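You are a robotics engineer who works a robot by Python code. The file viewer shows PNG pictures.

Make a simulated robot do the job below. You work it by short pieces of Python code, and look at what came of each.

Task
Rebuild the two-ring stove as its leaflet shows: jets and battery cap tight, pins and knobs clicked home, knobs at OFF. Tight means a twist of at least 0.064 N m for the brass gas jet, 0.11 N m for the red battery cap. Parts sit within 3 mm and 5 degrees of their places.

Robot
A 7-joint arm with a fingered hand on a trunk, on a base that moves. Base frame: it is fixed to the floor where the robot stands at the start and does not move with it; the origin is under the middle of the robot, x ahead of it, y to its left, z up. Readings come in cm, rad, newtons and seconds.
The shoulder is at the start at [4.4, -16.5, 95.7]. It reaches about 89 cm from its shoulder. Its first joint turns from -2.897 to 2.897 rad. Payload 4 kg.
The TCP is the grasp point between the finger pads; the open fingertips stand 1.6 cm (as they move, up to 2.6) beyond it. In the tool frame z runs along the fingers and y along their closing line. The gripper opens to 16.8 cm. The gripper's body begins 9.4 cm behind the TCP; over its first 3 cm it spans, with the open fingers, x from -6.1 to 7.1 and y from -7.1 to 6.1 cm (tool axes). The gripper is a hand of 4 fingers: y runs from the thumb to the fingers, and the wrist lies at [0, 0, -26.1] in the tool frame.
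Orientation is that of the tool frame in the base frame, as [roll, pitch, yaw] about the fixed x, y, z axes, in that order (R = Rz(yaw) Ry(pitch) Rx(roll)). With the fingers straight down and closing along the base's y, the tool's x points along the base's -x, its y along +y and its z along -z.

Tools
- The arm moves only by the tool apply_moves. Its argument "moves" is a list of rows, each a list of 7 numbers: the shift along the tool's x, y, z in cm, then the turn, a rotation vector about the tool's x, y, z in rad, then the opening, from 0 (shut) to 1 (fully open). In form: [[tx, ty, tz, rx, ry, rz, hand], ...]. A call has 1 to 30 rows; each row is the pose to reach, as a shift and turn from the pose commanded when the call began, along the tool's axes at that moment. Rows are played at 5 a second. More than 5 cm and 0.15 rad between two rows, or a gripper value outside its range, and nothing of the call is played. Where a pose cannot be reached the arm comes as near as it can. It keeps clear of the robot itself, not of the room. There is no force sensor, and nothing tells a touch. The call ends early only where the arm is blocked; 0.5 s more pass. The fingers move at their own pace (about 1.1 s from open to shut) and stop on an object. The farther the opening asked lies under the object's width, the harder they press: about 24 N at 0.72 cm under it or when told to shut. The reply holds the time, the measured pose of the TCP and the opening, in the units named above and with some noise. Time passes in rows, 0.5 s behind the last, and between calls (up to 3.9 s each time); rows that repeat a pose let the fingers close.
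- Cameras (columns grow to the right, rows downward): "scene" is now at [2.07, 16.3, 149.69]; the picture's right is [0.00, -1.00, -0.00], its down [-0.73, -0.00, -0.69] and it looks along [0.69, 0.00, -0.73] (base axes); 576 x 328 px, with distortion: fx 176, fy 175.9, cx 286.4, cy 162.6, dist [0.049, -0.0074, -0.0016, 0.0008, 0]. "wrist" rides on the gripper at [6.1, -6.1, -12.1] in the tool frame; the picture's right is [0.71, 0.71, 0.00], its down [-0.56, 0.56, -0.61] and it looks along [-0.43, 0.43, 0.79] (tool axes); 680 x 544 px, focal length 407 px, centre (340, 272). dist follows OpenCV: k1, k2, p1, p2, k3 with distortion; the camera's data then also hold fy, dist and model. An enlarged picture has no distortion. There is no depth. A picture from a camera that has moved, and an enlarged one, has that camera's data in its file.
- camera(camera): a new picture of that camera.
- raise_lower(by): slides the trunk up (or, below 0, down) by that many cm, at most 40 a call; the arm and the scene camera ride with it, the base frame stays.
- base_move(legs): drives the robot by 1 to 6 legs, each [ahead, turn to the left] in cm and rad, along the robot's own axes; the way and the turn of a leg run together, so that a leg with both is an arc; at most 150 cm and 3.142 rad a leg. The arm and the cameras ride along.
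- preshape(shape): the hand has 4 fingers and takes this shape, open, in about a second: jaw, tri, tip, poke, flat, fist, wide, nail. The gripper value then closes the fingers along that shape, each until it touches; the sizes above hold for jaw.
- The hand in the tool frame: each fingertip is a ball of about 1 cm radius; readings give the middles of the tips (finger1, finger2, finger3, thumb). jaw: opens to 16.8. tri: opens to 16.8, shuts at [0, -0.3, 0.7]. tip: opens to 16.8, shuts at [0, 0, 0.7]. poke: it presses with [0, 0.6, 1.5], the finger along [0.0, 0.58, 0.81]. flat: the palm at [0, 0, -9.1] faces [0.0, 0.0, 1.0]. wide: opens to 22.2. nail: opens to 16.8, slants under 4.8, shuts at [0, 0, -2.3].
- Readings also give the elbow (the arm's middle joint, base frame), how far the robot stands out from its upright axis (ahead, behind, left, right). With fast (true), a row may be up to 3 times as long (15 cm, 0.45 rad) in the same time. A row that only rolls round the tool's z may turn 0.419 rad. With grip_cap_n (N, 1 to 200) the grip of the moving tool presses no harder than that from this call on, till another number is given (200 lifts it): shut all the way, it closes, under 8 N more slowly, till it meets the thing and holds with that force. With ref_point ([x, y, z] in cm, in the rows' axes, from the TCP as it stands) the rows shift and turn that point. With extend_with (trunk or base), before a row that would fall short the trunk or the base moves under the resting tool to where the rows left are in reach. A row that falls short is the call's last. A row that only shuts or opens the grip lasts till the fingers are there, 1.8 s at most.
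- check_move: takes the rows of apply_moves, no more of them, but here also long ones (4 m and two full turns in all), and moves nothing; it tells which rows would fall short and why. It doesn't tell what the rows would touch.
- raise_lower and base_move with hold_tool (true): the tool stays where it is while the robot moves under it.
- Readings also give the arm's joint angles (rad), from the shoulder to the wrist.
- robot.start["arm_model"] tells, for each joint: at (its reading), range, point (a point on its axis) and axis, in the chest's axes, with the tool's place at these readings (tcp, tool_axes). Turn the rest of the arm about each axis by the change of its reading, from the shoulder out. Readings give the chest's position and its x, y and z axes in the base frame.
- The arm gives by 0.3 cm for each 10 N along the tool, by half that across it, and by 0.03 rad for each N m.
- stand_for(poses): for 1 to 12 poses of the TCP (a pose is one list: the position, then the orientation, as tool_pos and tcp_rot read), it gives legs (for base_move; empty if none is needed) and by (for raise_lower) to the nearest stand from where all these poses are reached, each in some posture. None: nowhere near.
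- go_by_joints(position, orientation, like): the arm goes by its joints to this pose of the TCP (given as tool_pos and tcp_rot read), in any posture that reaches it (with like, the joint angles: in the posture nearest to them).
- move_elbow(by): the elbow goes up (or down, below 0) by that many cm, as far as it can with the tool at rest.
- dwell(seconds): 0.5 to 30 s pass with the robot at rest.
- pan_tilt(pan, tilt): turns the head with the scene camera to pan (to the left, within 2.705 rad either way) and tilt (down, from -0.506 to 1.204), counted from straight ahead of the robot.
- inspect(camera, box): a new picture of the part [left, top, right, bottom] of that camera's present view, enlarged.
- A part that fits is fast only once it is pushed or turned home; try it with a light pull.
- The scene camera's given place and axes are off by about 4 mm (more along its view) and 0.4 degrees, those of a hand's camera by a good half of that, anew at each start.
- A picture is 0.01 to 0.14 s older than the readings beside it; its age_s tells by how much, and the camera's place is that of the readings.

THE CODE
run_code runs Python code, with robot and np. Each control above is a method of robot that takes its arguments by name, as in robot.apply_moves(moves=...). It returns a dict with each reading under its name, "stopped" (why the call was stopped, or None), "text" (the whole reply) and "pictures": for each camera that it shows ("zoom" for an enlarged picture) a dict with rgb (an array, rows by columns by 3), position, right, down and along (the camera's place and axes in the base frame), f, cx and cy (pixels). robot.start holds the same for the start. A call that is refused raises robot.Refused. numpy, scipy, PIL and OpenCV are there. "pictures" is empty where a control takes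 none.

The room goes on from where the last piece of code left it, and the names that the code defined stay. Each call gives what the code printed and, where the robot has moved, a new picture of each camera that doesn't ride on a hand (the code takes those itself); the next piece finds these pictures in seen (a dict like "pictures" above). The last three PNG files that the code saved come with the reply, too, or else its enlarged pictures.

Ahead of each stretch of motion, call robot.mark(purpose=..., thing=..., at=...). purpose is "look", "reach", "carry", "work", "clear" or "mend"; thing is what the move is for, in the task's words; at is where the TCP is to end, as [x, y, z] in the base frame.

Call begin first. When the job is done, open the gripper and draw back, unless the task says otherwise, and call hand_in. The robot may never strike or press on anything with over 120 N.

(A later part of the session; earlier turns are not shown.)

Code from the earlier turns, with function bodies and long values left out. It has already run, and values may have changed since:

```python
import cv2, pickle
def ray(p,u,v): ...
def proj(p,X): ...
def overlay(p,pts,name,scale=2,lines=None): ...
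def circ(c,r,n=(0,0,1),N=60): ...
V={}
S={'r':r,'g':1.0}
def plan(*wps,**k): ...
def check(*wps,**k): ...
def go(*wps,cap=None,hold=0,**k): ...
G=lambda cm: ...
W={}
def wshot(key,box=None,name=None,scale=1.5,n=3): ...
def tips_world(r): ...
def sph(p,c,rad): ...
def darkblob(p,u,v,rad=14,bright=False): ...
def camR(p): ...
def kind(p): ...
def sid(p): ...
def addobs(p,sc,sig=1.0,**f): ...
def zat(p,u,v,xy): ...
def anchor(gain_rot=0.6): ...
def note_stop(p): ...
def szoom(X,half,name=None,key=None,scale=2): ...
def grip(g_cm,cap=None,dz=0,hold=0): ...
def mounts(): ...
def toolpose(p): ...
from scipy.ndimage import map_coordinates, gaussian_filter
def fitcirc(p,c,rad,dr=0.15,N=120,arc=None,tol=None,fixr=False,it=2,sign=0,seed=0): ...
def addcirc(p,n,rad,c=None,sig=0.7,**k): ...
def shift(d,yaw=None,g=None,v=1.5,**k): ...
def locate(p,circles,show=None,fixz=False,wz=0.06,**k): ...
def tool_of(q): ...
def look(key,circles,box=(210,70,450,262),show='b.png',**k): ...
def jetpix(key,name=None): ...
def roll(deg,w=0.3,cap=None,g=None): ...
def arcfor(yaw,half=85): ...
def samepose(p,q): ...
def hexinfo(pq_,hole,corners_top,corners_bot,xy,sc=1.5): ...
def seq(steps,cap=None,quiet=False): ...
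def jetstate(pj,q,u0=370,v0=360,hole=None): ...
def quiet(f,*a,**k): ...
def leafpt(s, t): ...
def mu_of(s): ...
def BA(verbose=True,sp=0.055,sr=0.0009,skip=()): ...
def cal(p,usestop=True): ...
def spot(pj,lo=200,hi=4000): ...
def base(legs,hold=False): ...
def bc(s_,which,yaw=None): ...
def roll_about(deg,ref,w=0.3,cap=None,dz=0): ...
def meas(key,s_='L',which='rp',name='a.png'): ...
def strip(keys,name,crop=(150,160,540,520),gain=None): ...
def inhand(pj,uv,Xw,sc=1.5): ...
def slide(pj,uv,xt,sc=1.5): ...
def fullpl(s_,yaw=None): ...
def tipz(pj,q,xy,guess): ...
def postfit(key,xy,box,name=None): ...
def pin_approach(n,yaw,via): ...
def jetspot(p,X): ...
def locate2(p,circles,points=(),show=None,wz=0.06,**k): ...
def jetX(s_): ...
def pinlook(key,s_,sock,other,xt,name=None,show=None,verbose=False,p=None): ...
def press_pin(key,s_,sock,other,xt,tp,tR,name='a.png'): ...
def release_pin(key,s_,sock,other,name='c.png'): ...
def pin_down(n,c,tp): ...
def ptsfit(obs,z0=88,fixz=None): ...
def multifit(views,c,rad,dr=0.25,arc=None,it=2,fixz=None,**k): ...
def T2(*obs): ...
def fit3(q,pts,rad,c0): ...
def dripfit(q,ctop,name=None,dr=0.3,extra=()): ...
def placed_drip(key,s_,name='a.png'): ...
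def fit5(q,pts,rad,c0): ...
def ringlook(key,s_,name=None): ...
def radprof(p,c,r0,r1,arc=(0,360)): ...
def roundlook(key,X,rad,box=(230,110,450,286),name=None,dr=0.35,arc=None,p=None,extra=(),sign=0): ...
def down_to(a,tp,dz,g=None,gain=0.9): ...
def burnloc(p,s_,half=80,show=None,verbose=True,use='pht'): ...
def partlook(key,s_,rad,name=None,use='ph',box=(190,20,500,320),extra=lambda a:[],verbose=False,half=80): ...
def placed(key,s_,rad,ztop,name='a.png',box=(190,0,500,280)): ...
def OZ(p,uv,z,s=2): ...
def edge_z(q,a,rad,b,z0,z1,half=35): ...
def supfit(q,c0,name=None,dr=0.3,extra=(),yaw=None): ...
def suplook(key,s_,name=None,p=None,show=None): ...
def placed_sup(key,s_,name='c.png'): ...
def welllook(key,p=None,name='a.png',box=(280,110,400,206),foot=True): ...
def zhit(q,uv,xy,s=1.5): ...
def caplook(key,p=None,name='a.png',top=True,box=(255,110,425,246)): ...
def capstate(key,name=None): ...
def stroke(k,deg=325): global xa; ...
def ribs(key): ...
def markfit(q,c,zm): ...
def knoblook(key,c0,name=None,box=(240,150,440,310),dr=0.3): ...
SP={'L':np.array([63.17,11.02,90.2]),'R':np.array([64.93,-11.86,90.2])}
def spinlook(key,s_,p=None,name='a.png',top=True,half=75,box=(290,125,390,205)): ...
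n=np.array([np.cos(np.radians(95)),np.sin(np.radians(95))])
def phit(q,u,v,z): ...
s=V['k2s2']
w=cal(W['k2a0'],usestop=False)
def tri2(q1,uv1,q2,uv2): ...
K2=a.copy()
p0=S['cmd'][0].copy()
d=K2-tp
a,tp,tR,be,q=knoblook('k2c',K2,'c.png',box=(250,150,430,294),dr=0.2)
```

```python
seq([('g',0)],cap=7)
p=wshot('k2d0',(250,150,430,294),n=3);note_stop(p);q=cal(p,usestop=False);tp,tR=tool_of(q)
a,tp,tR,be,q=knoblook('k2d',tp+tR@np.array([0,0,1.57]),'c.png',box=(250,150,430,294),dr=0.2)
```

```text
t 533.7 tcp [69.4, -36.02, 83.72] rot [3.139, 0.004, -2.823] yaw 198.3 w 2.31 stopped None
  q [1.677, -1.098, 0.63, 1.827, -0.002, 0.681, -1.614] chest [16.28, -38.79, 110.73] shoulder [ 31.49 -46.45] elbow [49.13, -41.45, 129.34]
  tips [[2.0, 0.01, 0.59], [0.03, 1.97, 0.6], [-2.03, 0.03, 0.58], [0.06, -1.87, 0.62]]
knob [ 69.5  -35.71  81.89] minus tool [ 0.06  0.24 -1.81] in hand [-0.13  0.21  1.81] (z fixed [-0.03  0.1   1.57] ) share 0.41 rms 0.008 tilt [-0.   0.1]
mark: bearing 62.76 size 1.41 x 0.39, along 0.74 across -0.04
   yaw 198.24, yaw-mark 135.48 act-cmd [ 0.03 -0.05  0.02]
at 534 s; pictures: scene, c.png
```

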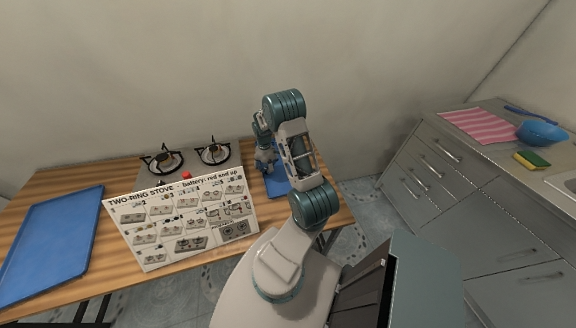

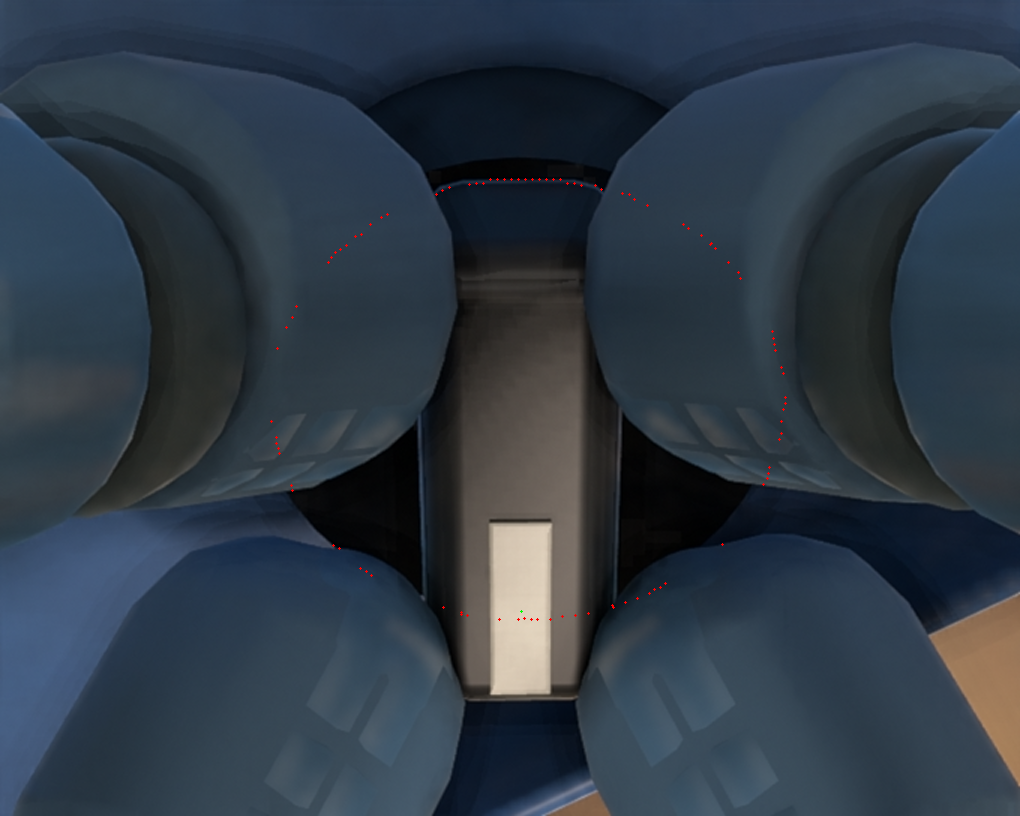

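```python
def inhand(p,label=''):
    "knob pose in the hand from the mark and the near edges of its base"
    q=cal(p,usestop=False);tp,tR=tool_of(q);b=np.degrees(np.arctan2(tR[1,0],tR[0,0]))+45
    c0=tp+tR@np.array([0,0,1.57]);be,m=markfit(q,c0,c0[2]+1.33);u=np.array([np.cos(np.radians(be)),np.sin(np.radians(be)),0])
    cm=m-0.805*u-[0,0,1.33]
    cf,rr,sh,pts=fitcirc(q,cm-[0,0,1.2],1.88,dr=0.12,arc=(b-28,b+28),fixr=True,N=120)
    nb=np.array([np.cos(np.radians(b)),np.sin(np.radians(b)),0])
    print(label,'by mark',(tR.T@(cm-tp)).round(3),'by foot',(tR.T@(cf-tp)).round(3),'foot-mark toward camera %.3f'%((cf-cm)@nb),'share %.2f'%sh,'yaw-mark %.2f'%((b-45-be)%360),'mark',round(be,2),'tcp',tp.round(2),'act-cmd',(tp-S['cmd'][0]).round(2))
    return q,tp,tR,cm,cf,be,pts
for k in ('k2c','k2d'): inhand(W[k],k)
robot.mark(purpose='carry',thing='right knob',at=[64.93,-11.86,92.0])
seq([('d',[0,0,1.8],0.6)],cap=12)
p=wshot('k2e',(250,150,430,294),n=3);q,tp,tR,cm,cf,be,pts=inhand(p,'lifted');overlay(q,[pts],'c.png',1.5)
```

```text
mark: bearing 62.90 size 1.39 x 0.40, along 0.74 across -0.01
k2c by mark [ 0.04 -0.05  1.57] by foot [ 0.04 -0.06  2.77] foot-mark toward camera 0.006 share 1.00 yaw-mark 135.33 mark 62.9 tcp [ 69.41 -35.94  83.7 ] act-cmd [ 0.01 -0.03  0.02]
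mark: bearing 62.81 size 1.40 x 0.40, along 0.80 across 0.01
k2d by mark [ 0.01 -0.    1.57] by foot [ 0.01 -0.04  2.77] foot-mark toward camera 0.025 share 1.00 yaw-mark 135.42 mark 62.81 tcp [ 69.43 -35.95  83.7 ] act-cmd [ 0.03 -0.05  0.02]
t 534.8 tcp [69.5, -35.78, 85.49] rot [3.14, 0.004, -2.825] yaw 198.1 w 2.2 stopped None
  q [1.674, -1.096, 0.581, 1.833, -0.002, 0.724, -1.611] chest [16.29, -38.79, 110.73] shoulder [ 31.54 -46.42] elbow [48.52, -41.61, 130.4]
  tips [[1.84, -0.01, 0.57], [-0.05, 1.92, 0.64], [-1.92, -0.01, 0.55], [0.01, -1.8, 0.55]]
mark: bearing 62.46 size 1.40 x 0.40, along 0.81 across 0.01
lifted by mark [0.01 0.01 1.57] by foot [-0.   -0.02  2.77] foot-mark toward camera 0.015 share 1.00 yaw-mark 135.58 mark 62.46 tcp [ 69.25 -35.79  85.44] act-cmd [-0.15  0.11 -0.04]
at 535 s; pictures: scene, c.png
```

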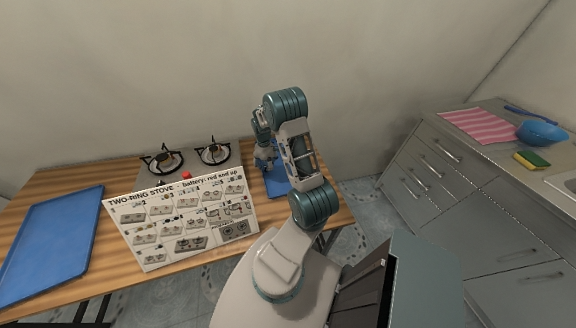

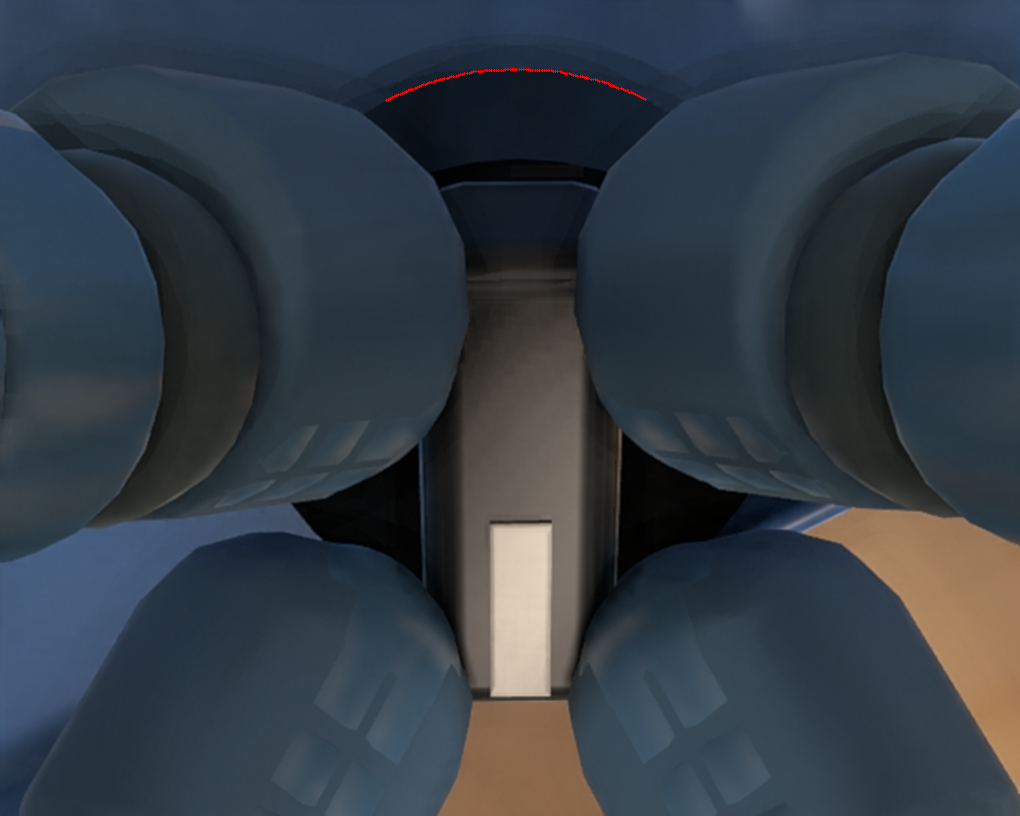

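```python
xa=np.array([0.005,-0.005,1.57]);xf=xa+[0,0,1.2]
wps=[(np.array([69.0,-35.0,92.0]),190,0),(np.array([67.3,-27.5,97.8]),168,0),(np.array([65.3,-15.0,98.6]),144,0),(np.array([64.95,-11.85,97.9]),139.9,0)]
check(*wps)
robot.mark(purpose='carry',thing='right knob',at=[64.93,-11.86,92.0])
go(*wps,v=4)
p=wshot('k2f0',None,'a.png',1.5);note_stop(p);q=cal(p,usestop=False);uv=proj(q,np.array([[64.93,-11.86,89.4]]))[0];print(uv)
box=(int(uv[0]-45),int(uv[1]-36),int(uv[0]+45),int(uv[1]+36))
e,tp,tR,c=spinlook('k2f','R',name='c.png',box=box)
```

```text
10 every row is in reach
fingertips at the last pose, as now bent (base frame): [[63.4, -10.6, 97.4], [66.1, -10.4, 97.4], [66.3, -13.1, 97.4], [63.7, -13.2, 97.4]]
t 537.2 tcp [64.84, -12.02, 97.86] rot [-3.141, 0.0, 2.441] yaw 139.9 w 2.2 stopped None
  q [1.203, -1.117, 0.384, 1.653, -0.003, 1.105, -0.098] chest [16.32, -38.88, 110.65] shoulder [ 35.85 -40.05] elbow [45.36, -31.0, 133.34]
  tips [[1.84, -0.01, 0.57], [-0.05, 1.92, 0.64], [-1.92, -0.01, 0.55], [0.01, -1.8, 0.55]]
[343.1 154.5]
collar foot [ 65.02 -11.92  89.  ] r 0.794 0.81 | top [ 64.97 -11.91  90.07] r 0.286 0.34 | knob foot - spindle top [-0.24 -0.05  5.  ] act-cmd [-0.16 -0.12  0.07]
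at 537 s; pictures: scene, a.png, c.png
```

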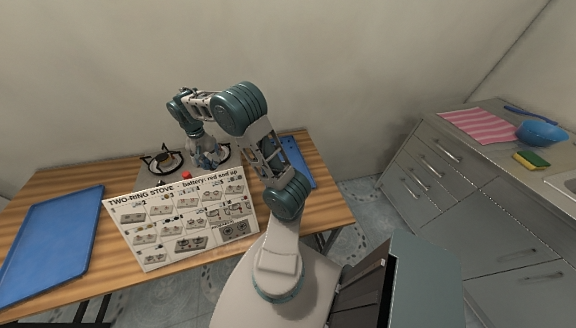

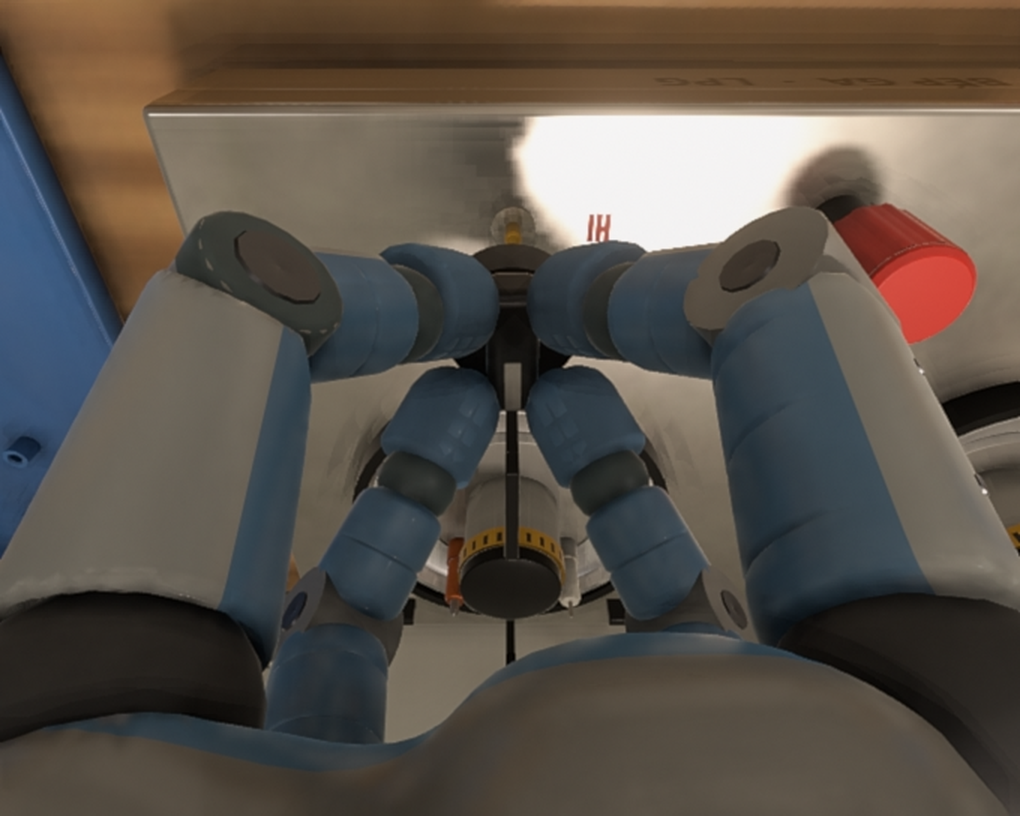

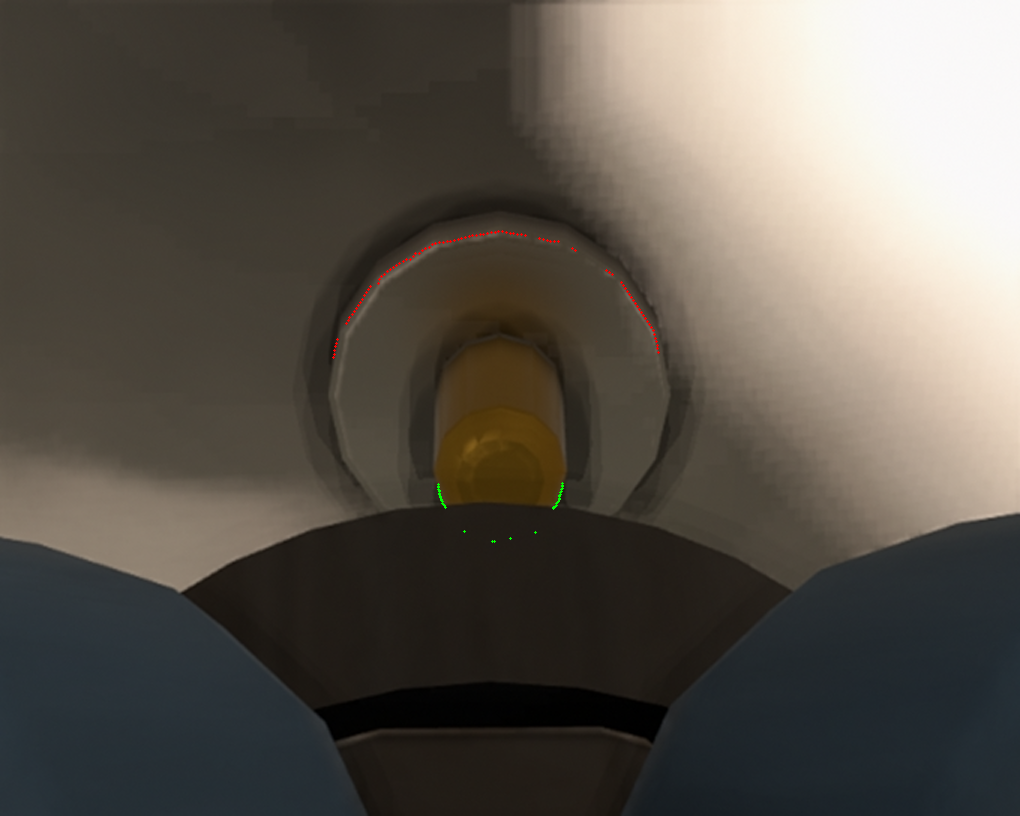

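```python
def spin2(p,name=None,half=70):
    q=cal(p,usestop=False);tp,tR=tool_of(q);b=S['yaw']+45
    c,rr,sh,pts=fitcirc(q,np.r_[SP['R'][:2],89.2],0.79,dr=0.15,arc=(b-half,b+half),fixr=True,sign=-1)
    e=tp+tR@xf-np.r_[c[:2],90.2];print('collar top',c.round(2),'r %.3f %.2f'%(rr,sh),'foot - spindle top',e.round(2),'act-cmd',(tp-S['cmd'][0]).round(2))
    if name: overlay(q,[pts],name,1.5)
    return e,tp,tR,c
e,tp,tR,c=spin2(W['k2f']);SP['R']=np.r_[c[:2],90.2]
seq([('d',[-e[0]*0.8,-e[1]*0.8,-1.3],1.4),('d',[0,0,-1.1],1.2)])
p=wshot('k2g0',(250,150,430,294));inhand(p)
p=wshot('k2g',(295,128,385,200));note_stop(p);e,tp,tR,c=spin2(p,'c.png',half=45)
```

```text
collar top [ 64.85 -11.93  89.2 ] r 0.782 0.76 foot - spindle top [-0.07 -0.04  5.  ] act-cmd [-0.16 -0.12  0.07]
t 537.9 tcp [64.81, -11.91, 95.62] rot [-3.141, -0.002, 2.441] yaw 139.9 w 2.2 stopped None
  q [1.239, -1.159, 0.435, 1.66, -0.007, 1.047, -0.091] chest [16.4, -38.86, 110.57] shoulder [ 35.72 -40.59] elbow [46.04, -30.22, 132.81]
  tips [[1.84, -0.01, 0.57], [-0.05, 1.92, 0.64], [-1.92, -0.01, 0.55], [0.01, -1.8, 0.55]]
Traceback (most recent call last):
  File "code236", line 9, in <module>
    p=wshot('k2g0',(250,150,430,294));inhand(p)
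                                      ~~~~~~^^^
  File "code234", line 4, in inhand
    c0=tp+tR@np.array([0,0,1.57]);be,m=markfit(q,c0,c0[2]+1.33);u=np.array([np.cos(np.radians(be)),np.sin(np.radians(be)),0])
                                       ~~~~~~~^^^^^^^^^^^^^^^^^
  File "code216", line 14, in markfit
    print('mark: bearing %.2f size %.2f x %.2f, along %.2f across %.2f'%best[2:]);return best[2],np.r_[best[1]+c[:2],zm]
                                                                        ~~~~^^^^
TypeError: 'NoneType' object is not subscriptable
at 538 s; pictures: scene, 1399_zoom.png, 1400_zoom.png, 1401_zoom.png
```

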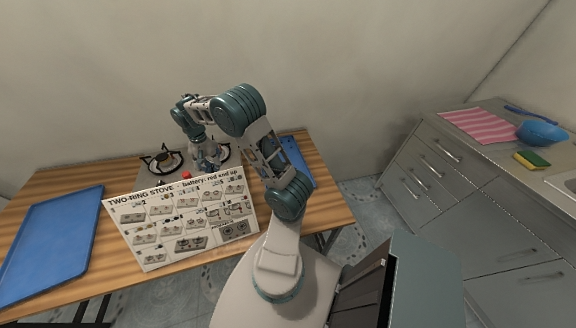

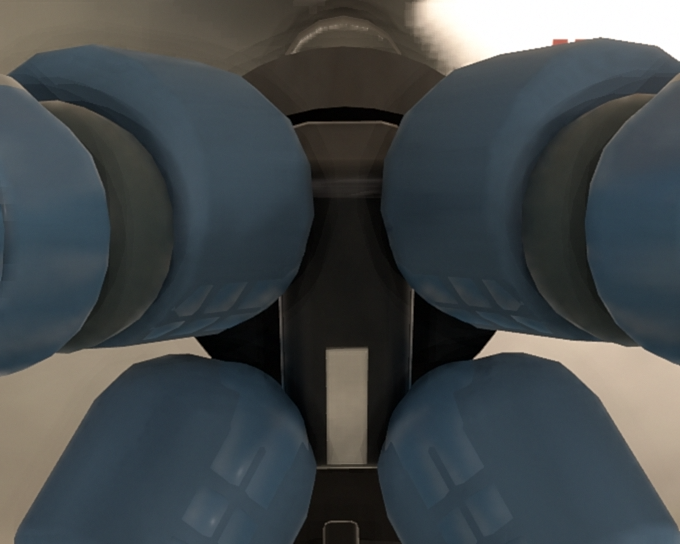

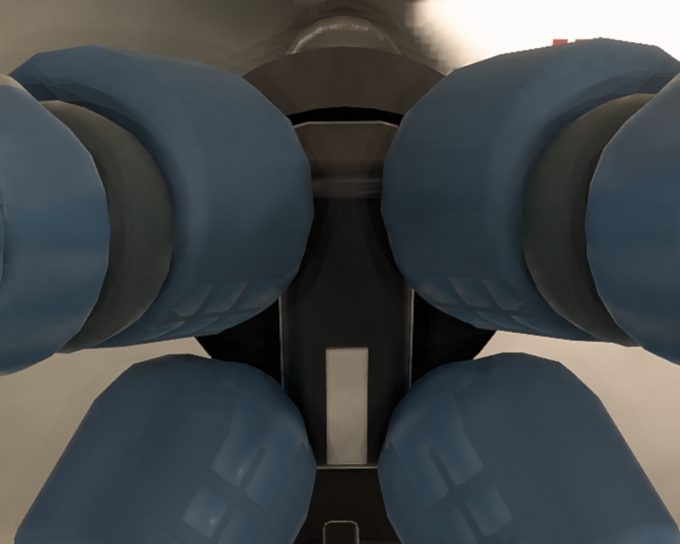

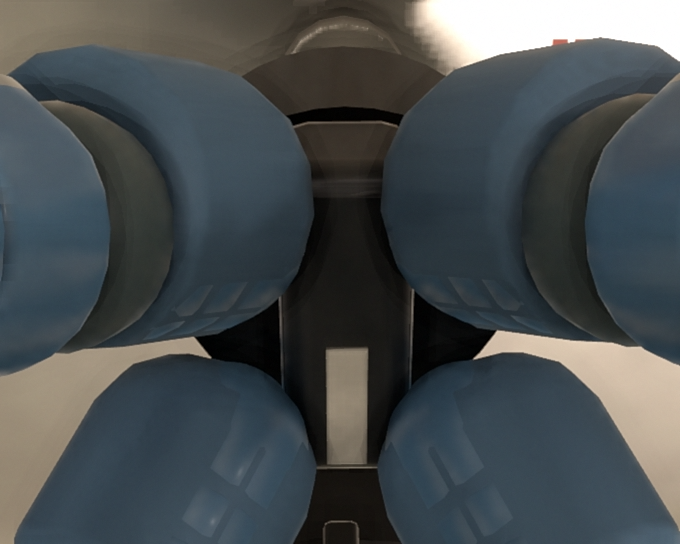

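```python
p=wshot('k2g',(295,128,385,200),'b.png');note_stop(p)
for key in ('k2f','k2g'):
    q=cal(W[key],usestop=False);tp,tR=tool_of(q);b=S['yaw']+45;L=[]
    for z,c0 in ((89.0,[64.93,-11.92]),(89.2,[64.93,-11.92])):
        for sg in (-1,1):
            try:
                c,rr,sh,pts=fitcirc(q,np.r_[c0,z],0.79,dr=0.06,arc=(b-50,b+50),fixr=True,sign=sg)
                print(key,z,sg,c.round(3),'%.3f %.2f'%(rr,sh),'e',(tp+tR@xf-np.r_[c[:2],90.2]).round(2));L.append(pts)
            except Exception as ex: print(key,z,sg,ex)
    print(tp)
overlay(q,[circ(np.array([64.93,-11.92,z]),0.79) for z in (89.0,89.2)],'c.png',1.5)
```

```text
k2f 89.0 -1 [ 64.92 -11.92  89.  ] 0.788 0.88 e [-0.14 -0.05  5.  ]
k2f 89.0 1 [ 64.9  -11.92  89.  ] 0.789 0.64 e [-0.12 -0.05  5.  ]
k2f 89.2 -1 [ 64.95 -11.92  89.2 ] 0.792 0.91 e [-0.16 -0.05  5.  ]
k2f 89.2 1 [ 64.97 -11.91  89.2 ] 0.786 0.88 e [-0.18 -0.06  5.  ]
[ 64.79 -11.97  97.97]
k2g 89.0 -1 [ 64.89 -11.88  89.  ] 0.791 0.99 e [-0.14  0.01  2.64]
k2g 89.0 1 [ 64.97 -11.87  89.  ] 0.792 0.60 e [-0.22  0.    2.64]
k2g 89.2 -1 [ 64.91 -11.88  89.2 ] 0.789 0.82 e [-0.16  0.01  2.64]
k2g 89.2 1 [ 64.93 -11.86  89.2 ] 0.789 0.79 e [-0.18 -0.01  2.64]
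[ 64.76 -11.87  95.61]
at 538 s; pictures: b.png, c.png
```

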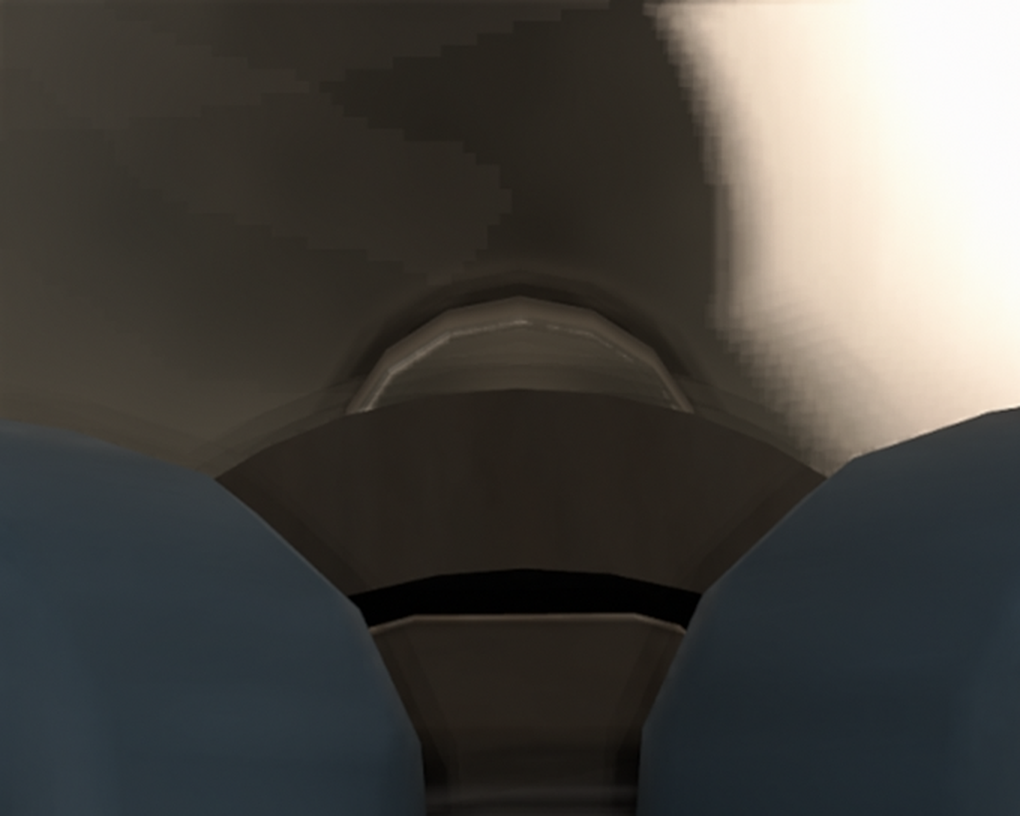

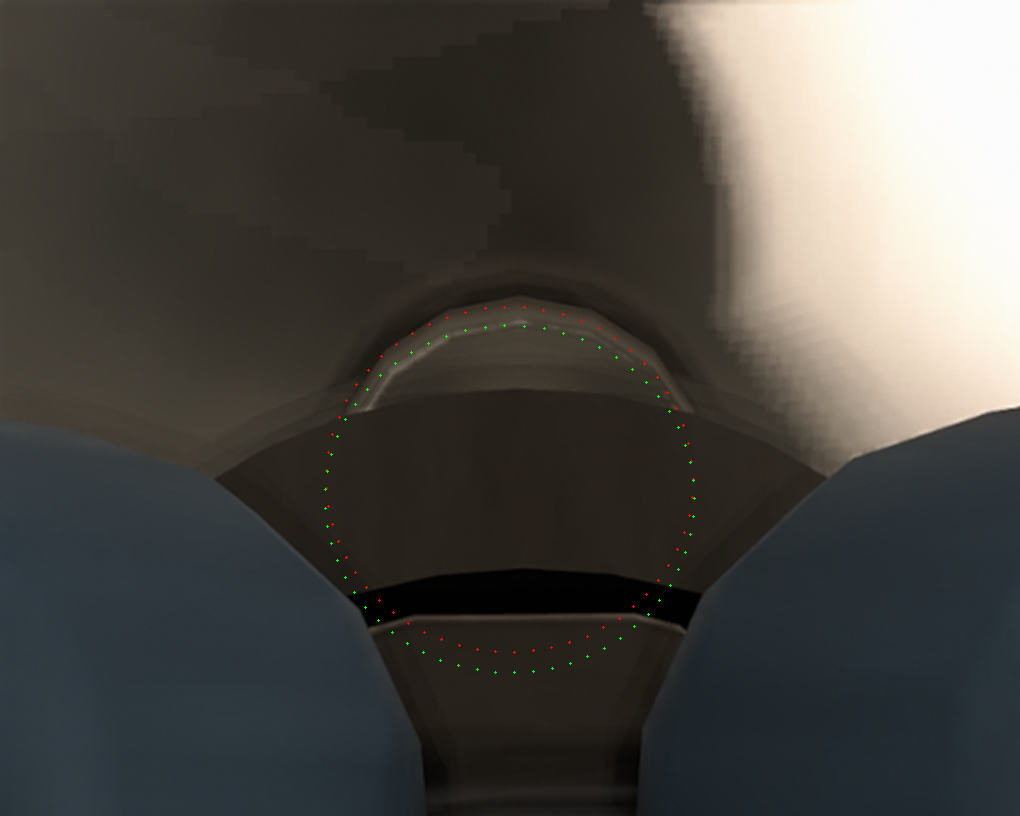

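```python
SP['R']=np.array([64.91,-11.88,90.2])
seq([('d',[0.14,0.0,-1.2],1.3),('d',[0,0,-0.95],1.0)])
p=wshot('k2h',(250,150,430,294),'c.png');note_stop(p);q=cal(p,usestop=False);tp,tR=tool_of(q)
print(tp,'e',(tp+tR@xf-SP['R']).round(2),'by reading',(np.array(S['r']['tool_pos'])+tR@xf-SP['R']).round(2),'act-cmd',(tp-S['cmd'][0]).round(2))
```

```text
t 538.7 tcp [65.02, -11.74, 93.38] rot [3.141, -0.003, 2.443] yaw 140.0 w 2.2 stopped None
  q [1.237, -1.157, 0.473, 1.679, -0.007, 0.99, -0.093] chest [16.39, -38.87, 110.57] shoulder [ 35.72 -40.57] elbow [46.71, -30.05, 132.12]
  tips [[1.84, -0.01, 0.57], [-0.05, 1.92, 0.64], [-1.92, -0.01, 0.55], [0.01, -1.8, 0.55]]
[ 64.99 -11.76  93.43] e [0.07 0.13 0.46] by reading [0.1  0.15 0.41] act-cmd [-0.15  0.06  0.08]
at 539 s; pictures: scene, c.png
```

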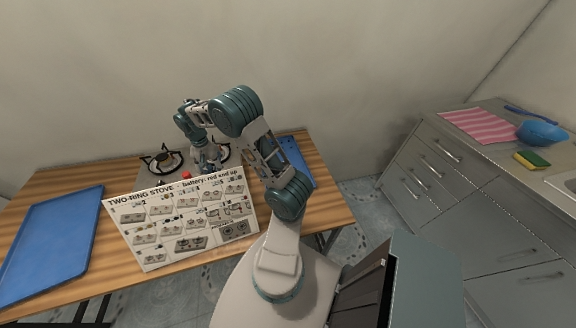

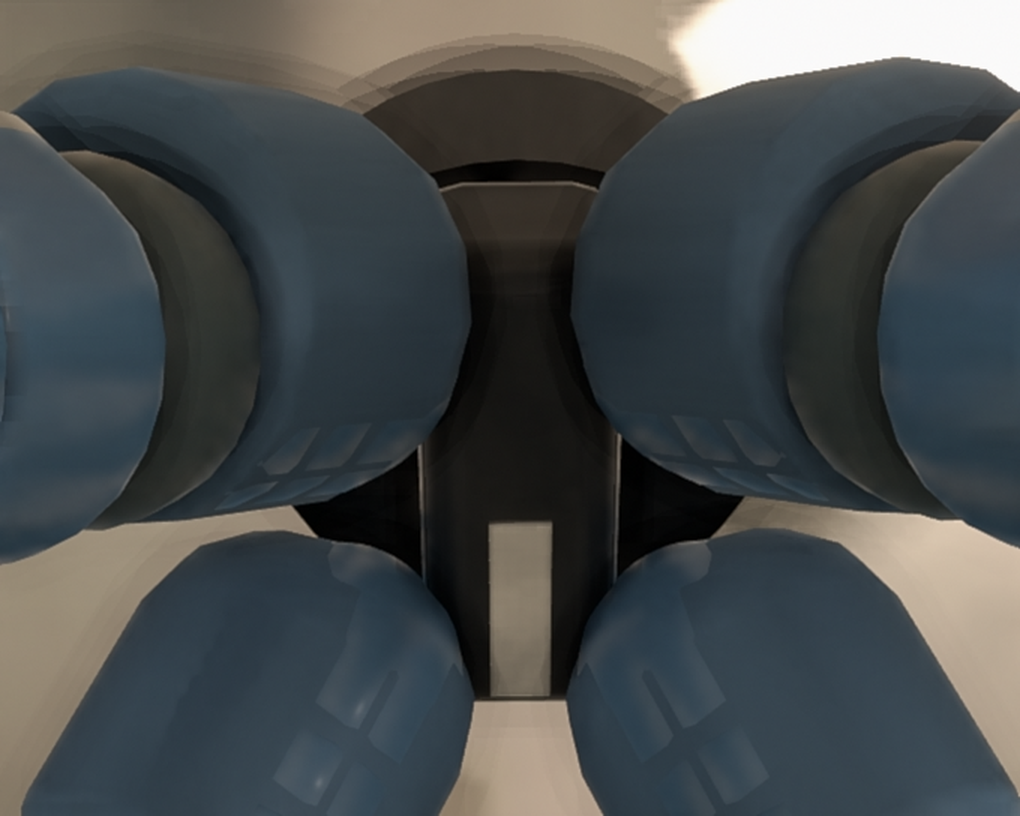

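```python
seq([('d',[-0.04,-0.09,-0.25],0.3),('d',[0,0,-0.85],0.3)])
p=wshot('k2i',(250,150,430,294),'c.png');note_stop(p);q=cal(p,usestop=False);tp,tR=tool_of(q)
print(tp,'e',(tp+tR@xf-SP['R']).round(2),'by reading',(np.array(S['r']['tool_pos'])+tR@xf-SP['R']).round(2),'act-cmd',(tp-S['cmd'][0]).round(2))
```

```text
t 539.9 tcp [64.92, -11.9, 92.36] rot [3.139, -0.003, 2.443] yaw 140.0 w 2.21 stopped None
  q [1.241, -1.159, 0.492, 1.695, -0.007, 0.955, -0.094] chest [16.39, -38.88, 110.57] shoulder [ 35.69 -40.64] elbow [46.73, -29.84, 132.01]
  tips [[1.84, -0.01, 0.57], [-0.05, 1.92, 0.64], [-1.92, -0.01, 0.55], [0.01, -1.8, 0.55]]
[ 64.9  -11.91  92.3 ] e [-0.02 -0.02 -0.67] by reading [-0.   -0.01 -0.61] act-cmd [-0.2  -0.    0.05]
at 540 s; pictures: scene, c.png
```

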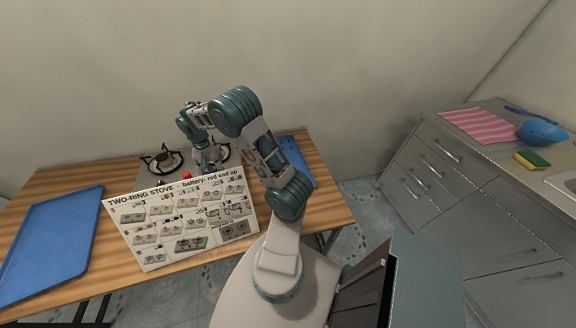

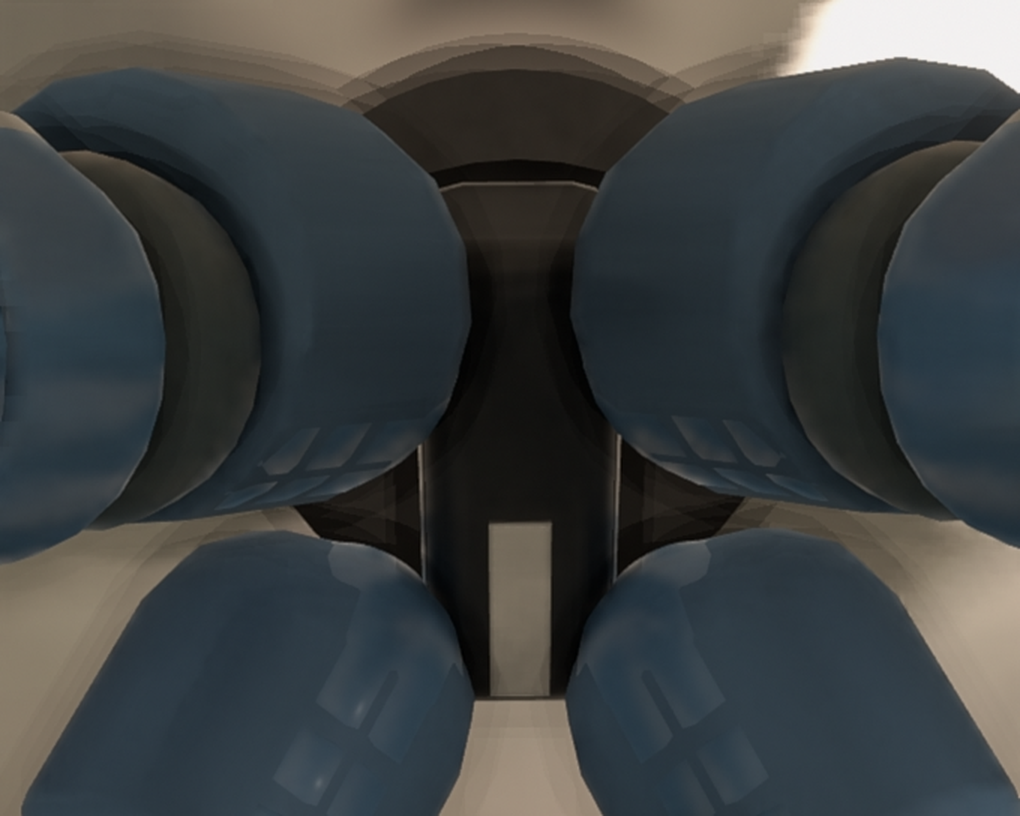

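```python
def markfit2(q,c,zm,th0=None):
    "as markfit, but only looks along the bar (within 0.45 of the stove's x axis), so glare beside it does no harm"
    g=np.arange(-2.0,2.0,0.01);X,Y=np.meshgrid(g,g);P=np.c_[X.ravel()+c[0],Y.ravel()+c[1],np.full(X.size,zm)];uv=proj(q,P)
    val=map_coordinates(q['rgb'].astype(float).mean(2),[uv[:,1],uv[:,0]],order=1,mode='constant').reshape(X.shape)
    b=np.radians(4.4);A=X*np.cos(b)+Y*np.sin(b);C=-X*np.sin(b)+Y*np.cos(b)
    ref=np.median(val[(abs(C)<0.1)&(A>0.5)&(A<1.1)]);dk=np.median(val[(abs(C)<0.1)&(A<-0.3)&(A>-0.9)])
    m_=((val>(ref+dk)/2)&(abs(C)<0.33)&(A>-0.4)&(A<1.9)).astype(np.uint8);m_=cv2.morphologyEx(m_,cv2.MORPH_OPEN,np.ones((5,5),np.uint8))
    n,lab,st,cen=cv2.connectedComponentsWithStats(m_);i=lab[200+int(80*np.sin(b)),200+int(80*np.cos(b))]
    a_,c_=A[lab==i],C[lab==i];lo=np.percentile(a_,0.5);k=(a_>lo+0.1)&(a_<lo+1.25);sl,ic=np.polyfit(a_[k],c_[k],1)
    print('mark: bearing %.2f, starts at %.2f, ends at %.2f, across %.2f, width %.2f'%(4.4+np.degrees(sl),lo,np.percentile(a_,99.5),ic+sl*0.8,np.sqrt(12*np.var(c_[k]))))
def seatlook(key,name=None):
    p=wshot(key,(250,150,430,294),name);note_stop(p);q=cal(p,usestop=False);tp,tR=tool_of(q);b=S['yaw']+45
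    cf,rr,sh,pts=fitcirc(q,np.r_[SP['R'][:2],89.2],1.88,dr=0.1,arc=(b-26,b+26),fixr=True,N=120)
    print('tcp',tp.round(2),'act-cmd',(tp-S['cmd'][0]).round(2),'foot if seated',cf.round(2),'%.2f'%sh);markfit2(q,SP['R'],91.73);return q,tp,tR
robot.mark(purpose='work',thing='right knob',at=[64.91,-11.88,91.9])
seq([('d',[0,0,-1.3],0.26)],cap=18)
q,tp,tR=seatlook('k2j','c.png')
```

```text
t 541.2 tcp [65.06, -11.84, 91.65] rot [3.133, -0.003, 2.442] yaw 139.9 w 2.28 stopped None
  q [1.239, -1.157, 0.503, 1.7, -0.007, 0.934, -0.094] chest [16.25, -38.97, 110.57] shoulder [ 35.58 -40.7 ] elbow [47.1, -29.94, 132.03]
  tips [[1.84, -0.05, 0.53], [0.09, 1.83, 0.42], [-1.77, 0.0, 0.52], [-0.01, -1.79, 0.51]]
tcp [ 64.98 -11.9   91.77] act-cmd [-0.12  0.01  0.82] foot if seated [ 64.91 -11.92  89.2 ] 1.00
mark: bearing 4.89, starts at 0.09, ends at 1.48, across -0.03, width 0.40
at 541 s; pictures: scene, c.png
```

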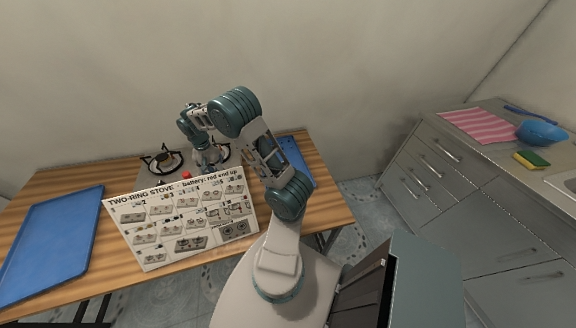

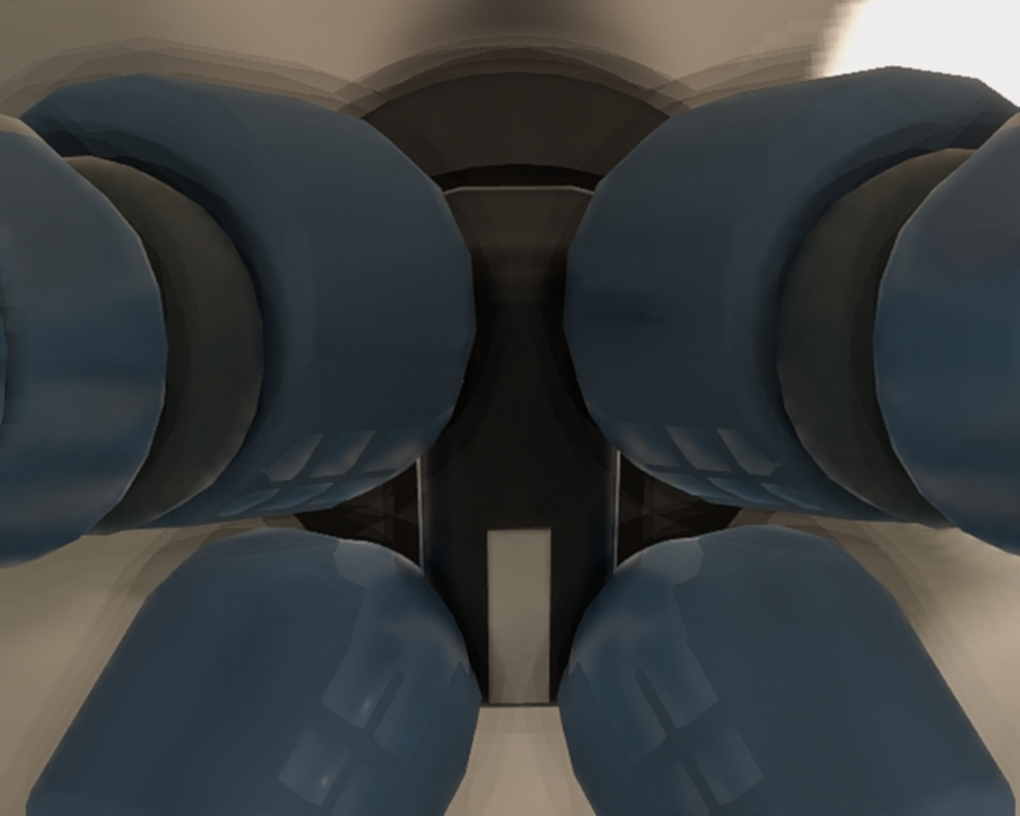

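```python
seq([('d',[0,0,-0.15],0.2),('d',[0,0,0.95],0.5)],quiet=True)
q,tp,tR=seatlook('k2k')
seq([('d',[0,0,0.39],0.13)],cap=2)
q,tp,tR=seatlook('k2l','c.png')
```

```text
tcp [ 64.9  -11.86  91.95] act-cmd [-0.2   0.05  0.2 ] foot if seated [ 64.87 -11.87  89.2 ] 1.00
mark: bearing 4.83, starts at 0.09, ends at 1.48, across 0.02, width 0.40
t 543.2 tcp [65.03, -11.94, 91.97] rot [-3.14, -0.005, 2.441] yaw 139.9 w 2.29 stopped None
  q [1.232, -1.15, 0.496, 1.696, -0.007, 0.951, -0.094] chest [16.35, -38.8, 110.49] shoulder [ 35.71 -40.42] elbow [46.86, -29.86, 131.77]
  tips [[2.08, 0.01, 0.52], [0.03, 1.89, 0.6], [-1.85, -0.05, 0.64], [-0.07, -1.94, 0.6]]
tcp [ 65.01 -11.94  92.05] act-cmd [-0.09 -0.03 -0.09] foot if seated [ 64.96 -11.95  89.2 ] 1.00
mark: bearing 4.79, starts at 0.15, ends at 1.55, across -0.07, width 0.40
at 543 s; pictures: scene, c.png
```

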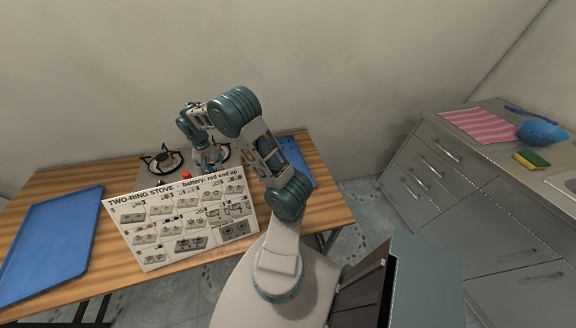

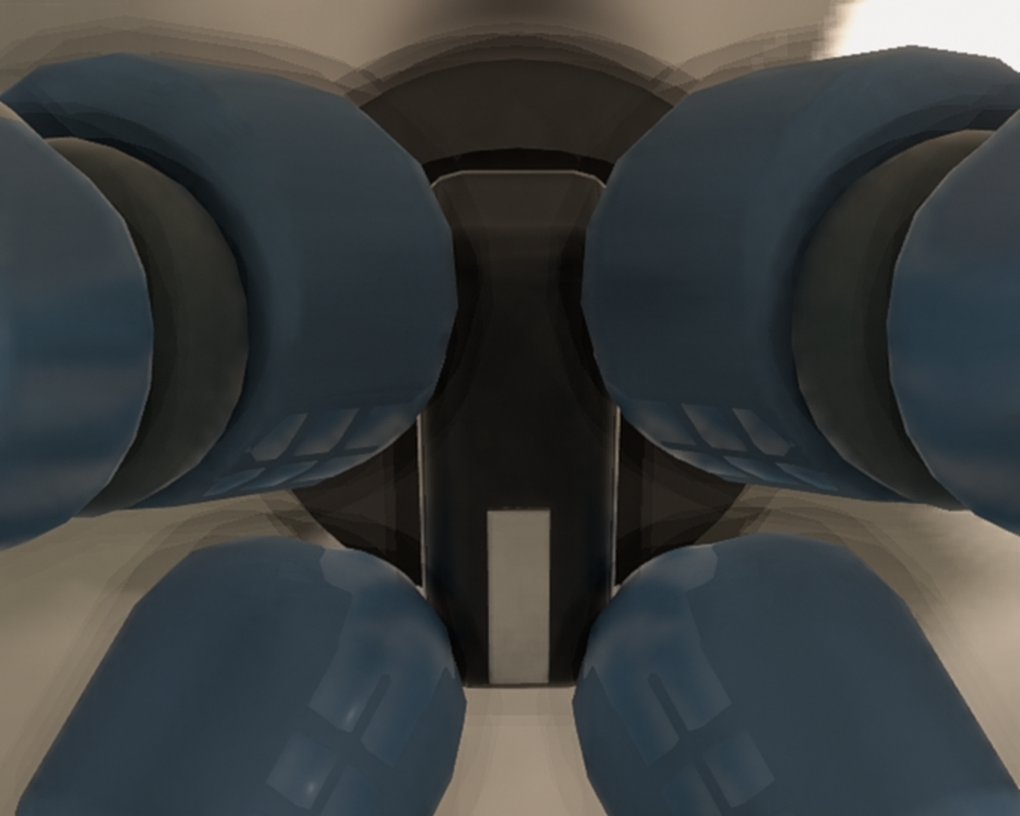

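```python
seq([('d',[0,0,0.22],0.11)],cap=2)
q,tp,tR=seatlook('k2m','c.png')
```

```text
t 544.1 tcp [65.18, -11.88, 92.5] rot [3.139, -0.005, 2.442] yaw 139.9 w 2.2 stopped None
  q [1.232, -1.147, 0.489, 1.693, -0.007, 0.958, -0.098] chest [16.35, -38.8, 110.5] shoulder [ 35.71 -40.42] elbow [46.6, -29.91, 131.83]
  tips [[1.72, -0.03, 0.46], [0.02, 1.81, 0.46], [-1.78, 0.03, 0.48], [-0.01, -1.78, 0.6]]
tcp [ 65.16 -11.87  92.52] act-cmd [0.06 0.03 0.16] foot if seated [ 64.84 -11.91  89.2 ] 0.25
mark: bearing 4.67, starts at 0.15, ends at 1.54, across -0.02, width 0.40
at 544 s; pictures: scene, c.png
```

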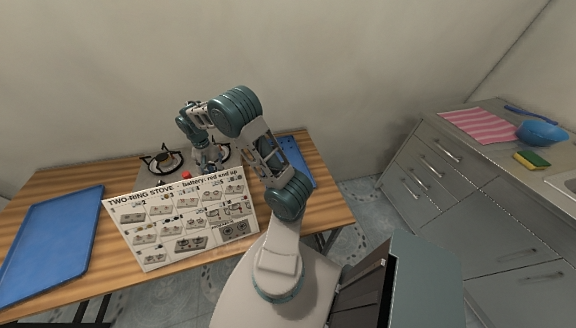

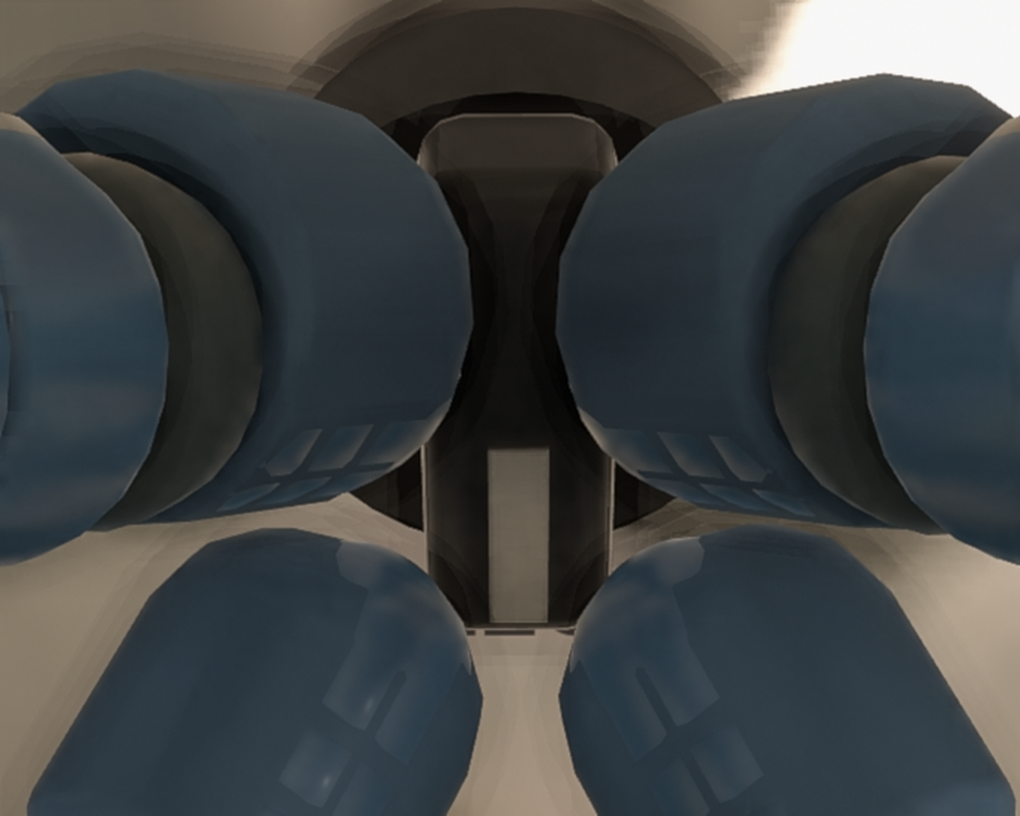

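```python
robot.mark(purpose='clear',thing='right knob',at=[64.5,-27.0,113.0])
p0=S['cmd'][0].copy()
wps=[(p0+[0,0,3.0],139.9,G(4.5)),(np.array([64.9,-13.0,103.0]),139.9,G(9)),(np.array([64.5,-27.0,113.0]),139.9,1.0)]
check(*wps)
seq([('g',3.6)],quiet=True)
go(*wps,v=4)
p=wshot('fin0',None,'a.png',1.5);note_stop(p)
szoom(np.array([73,0,92]),62,'b.png','finS')
```

```text
8 every row is in reach
fingertips at the last pose, as now bent (base frame): [[63.2, -25.9, 112.5], [65.6, -25.6, 112.5], [65.8, -28.2, 112.5], [63.3, -28.4, 112.4]]
t 546.9 tcp [64.7, -27.19, 112.98] rot [3.139, -0.005, 2.442] yaw 139.9 w 16.6 stopped None
  q [1.41, -1.016, 0.07, 1.538, -0.113, 1.532, -0.297] chest [16.34, -38.91, 110.65] shoulder [ 34.37 -43.17] elbow [39.18, -40.56, 136.24]
  tips [[9.31, -0.03, 0.71], [0.01, 9.22, 0.73], [-9.34, 0.07, 0.71], [-0.01, -9.25, 0.73]]
at 547 s; pictures: scene, a.png, b.png
```

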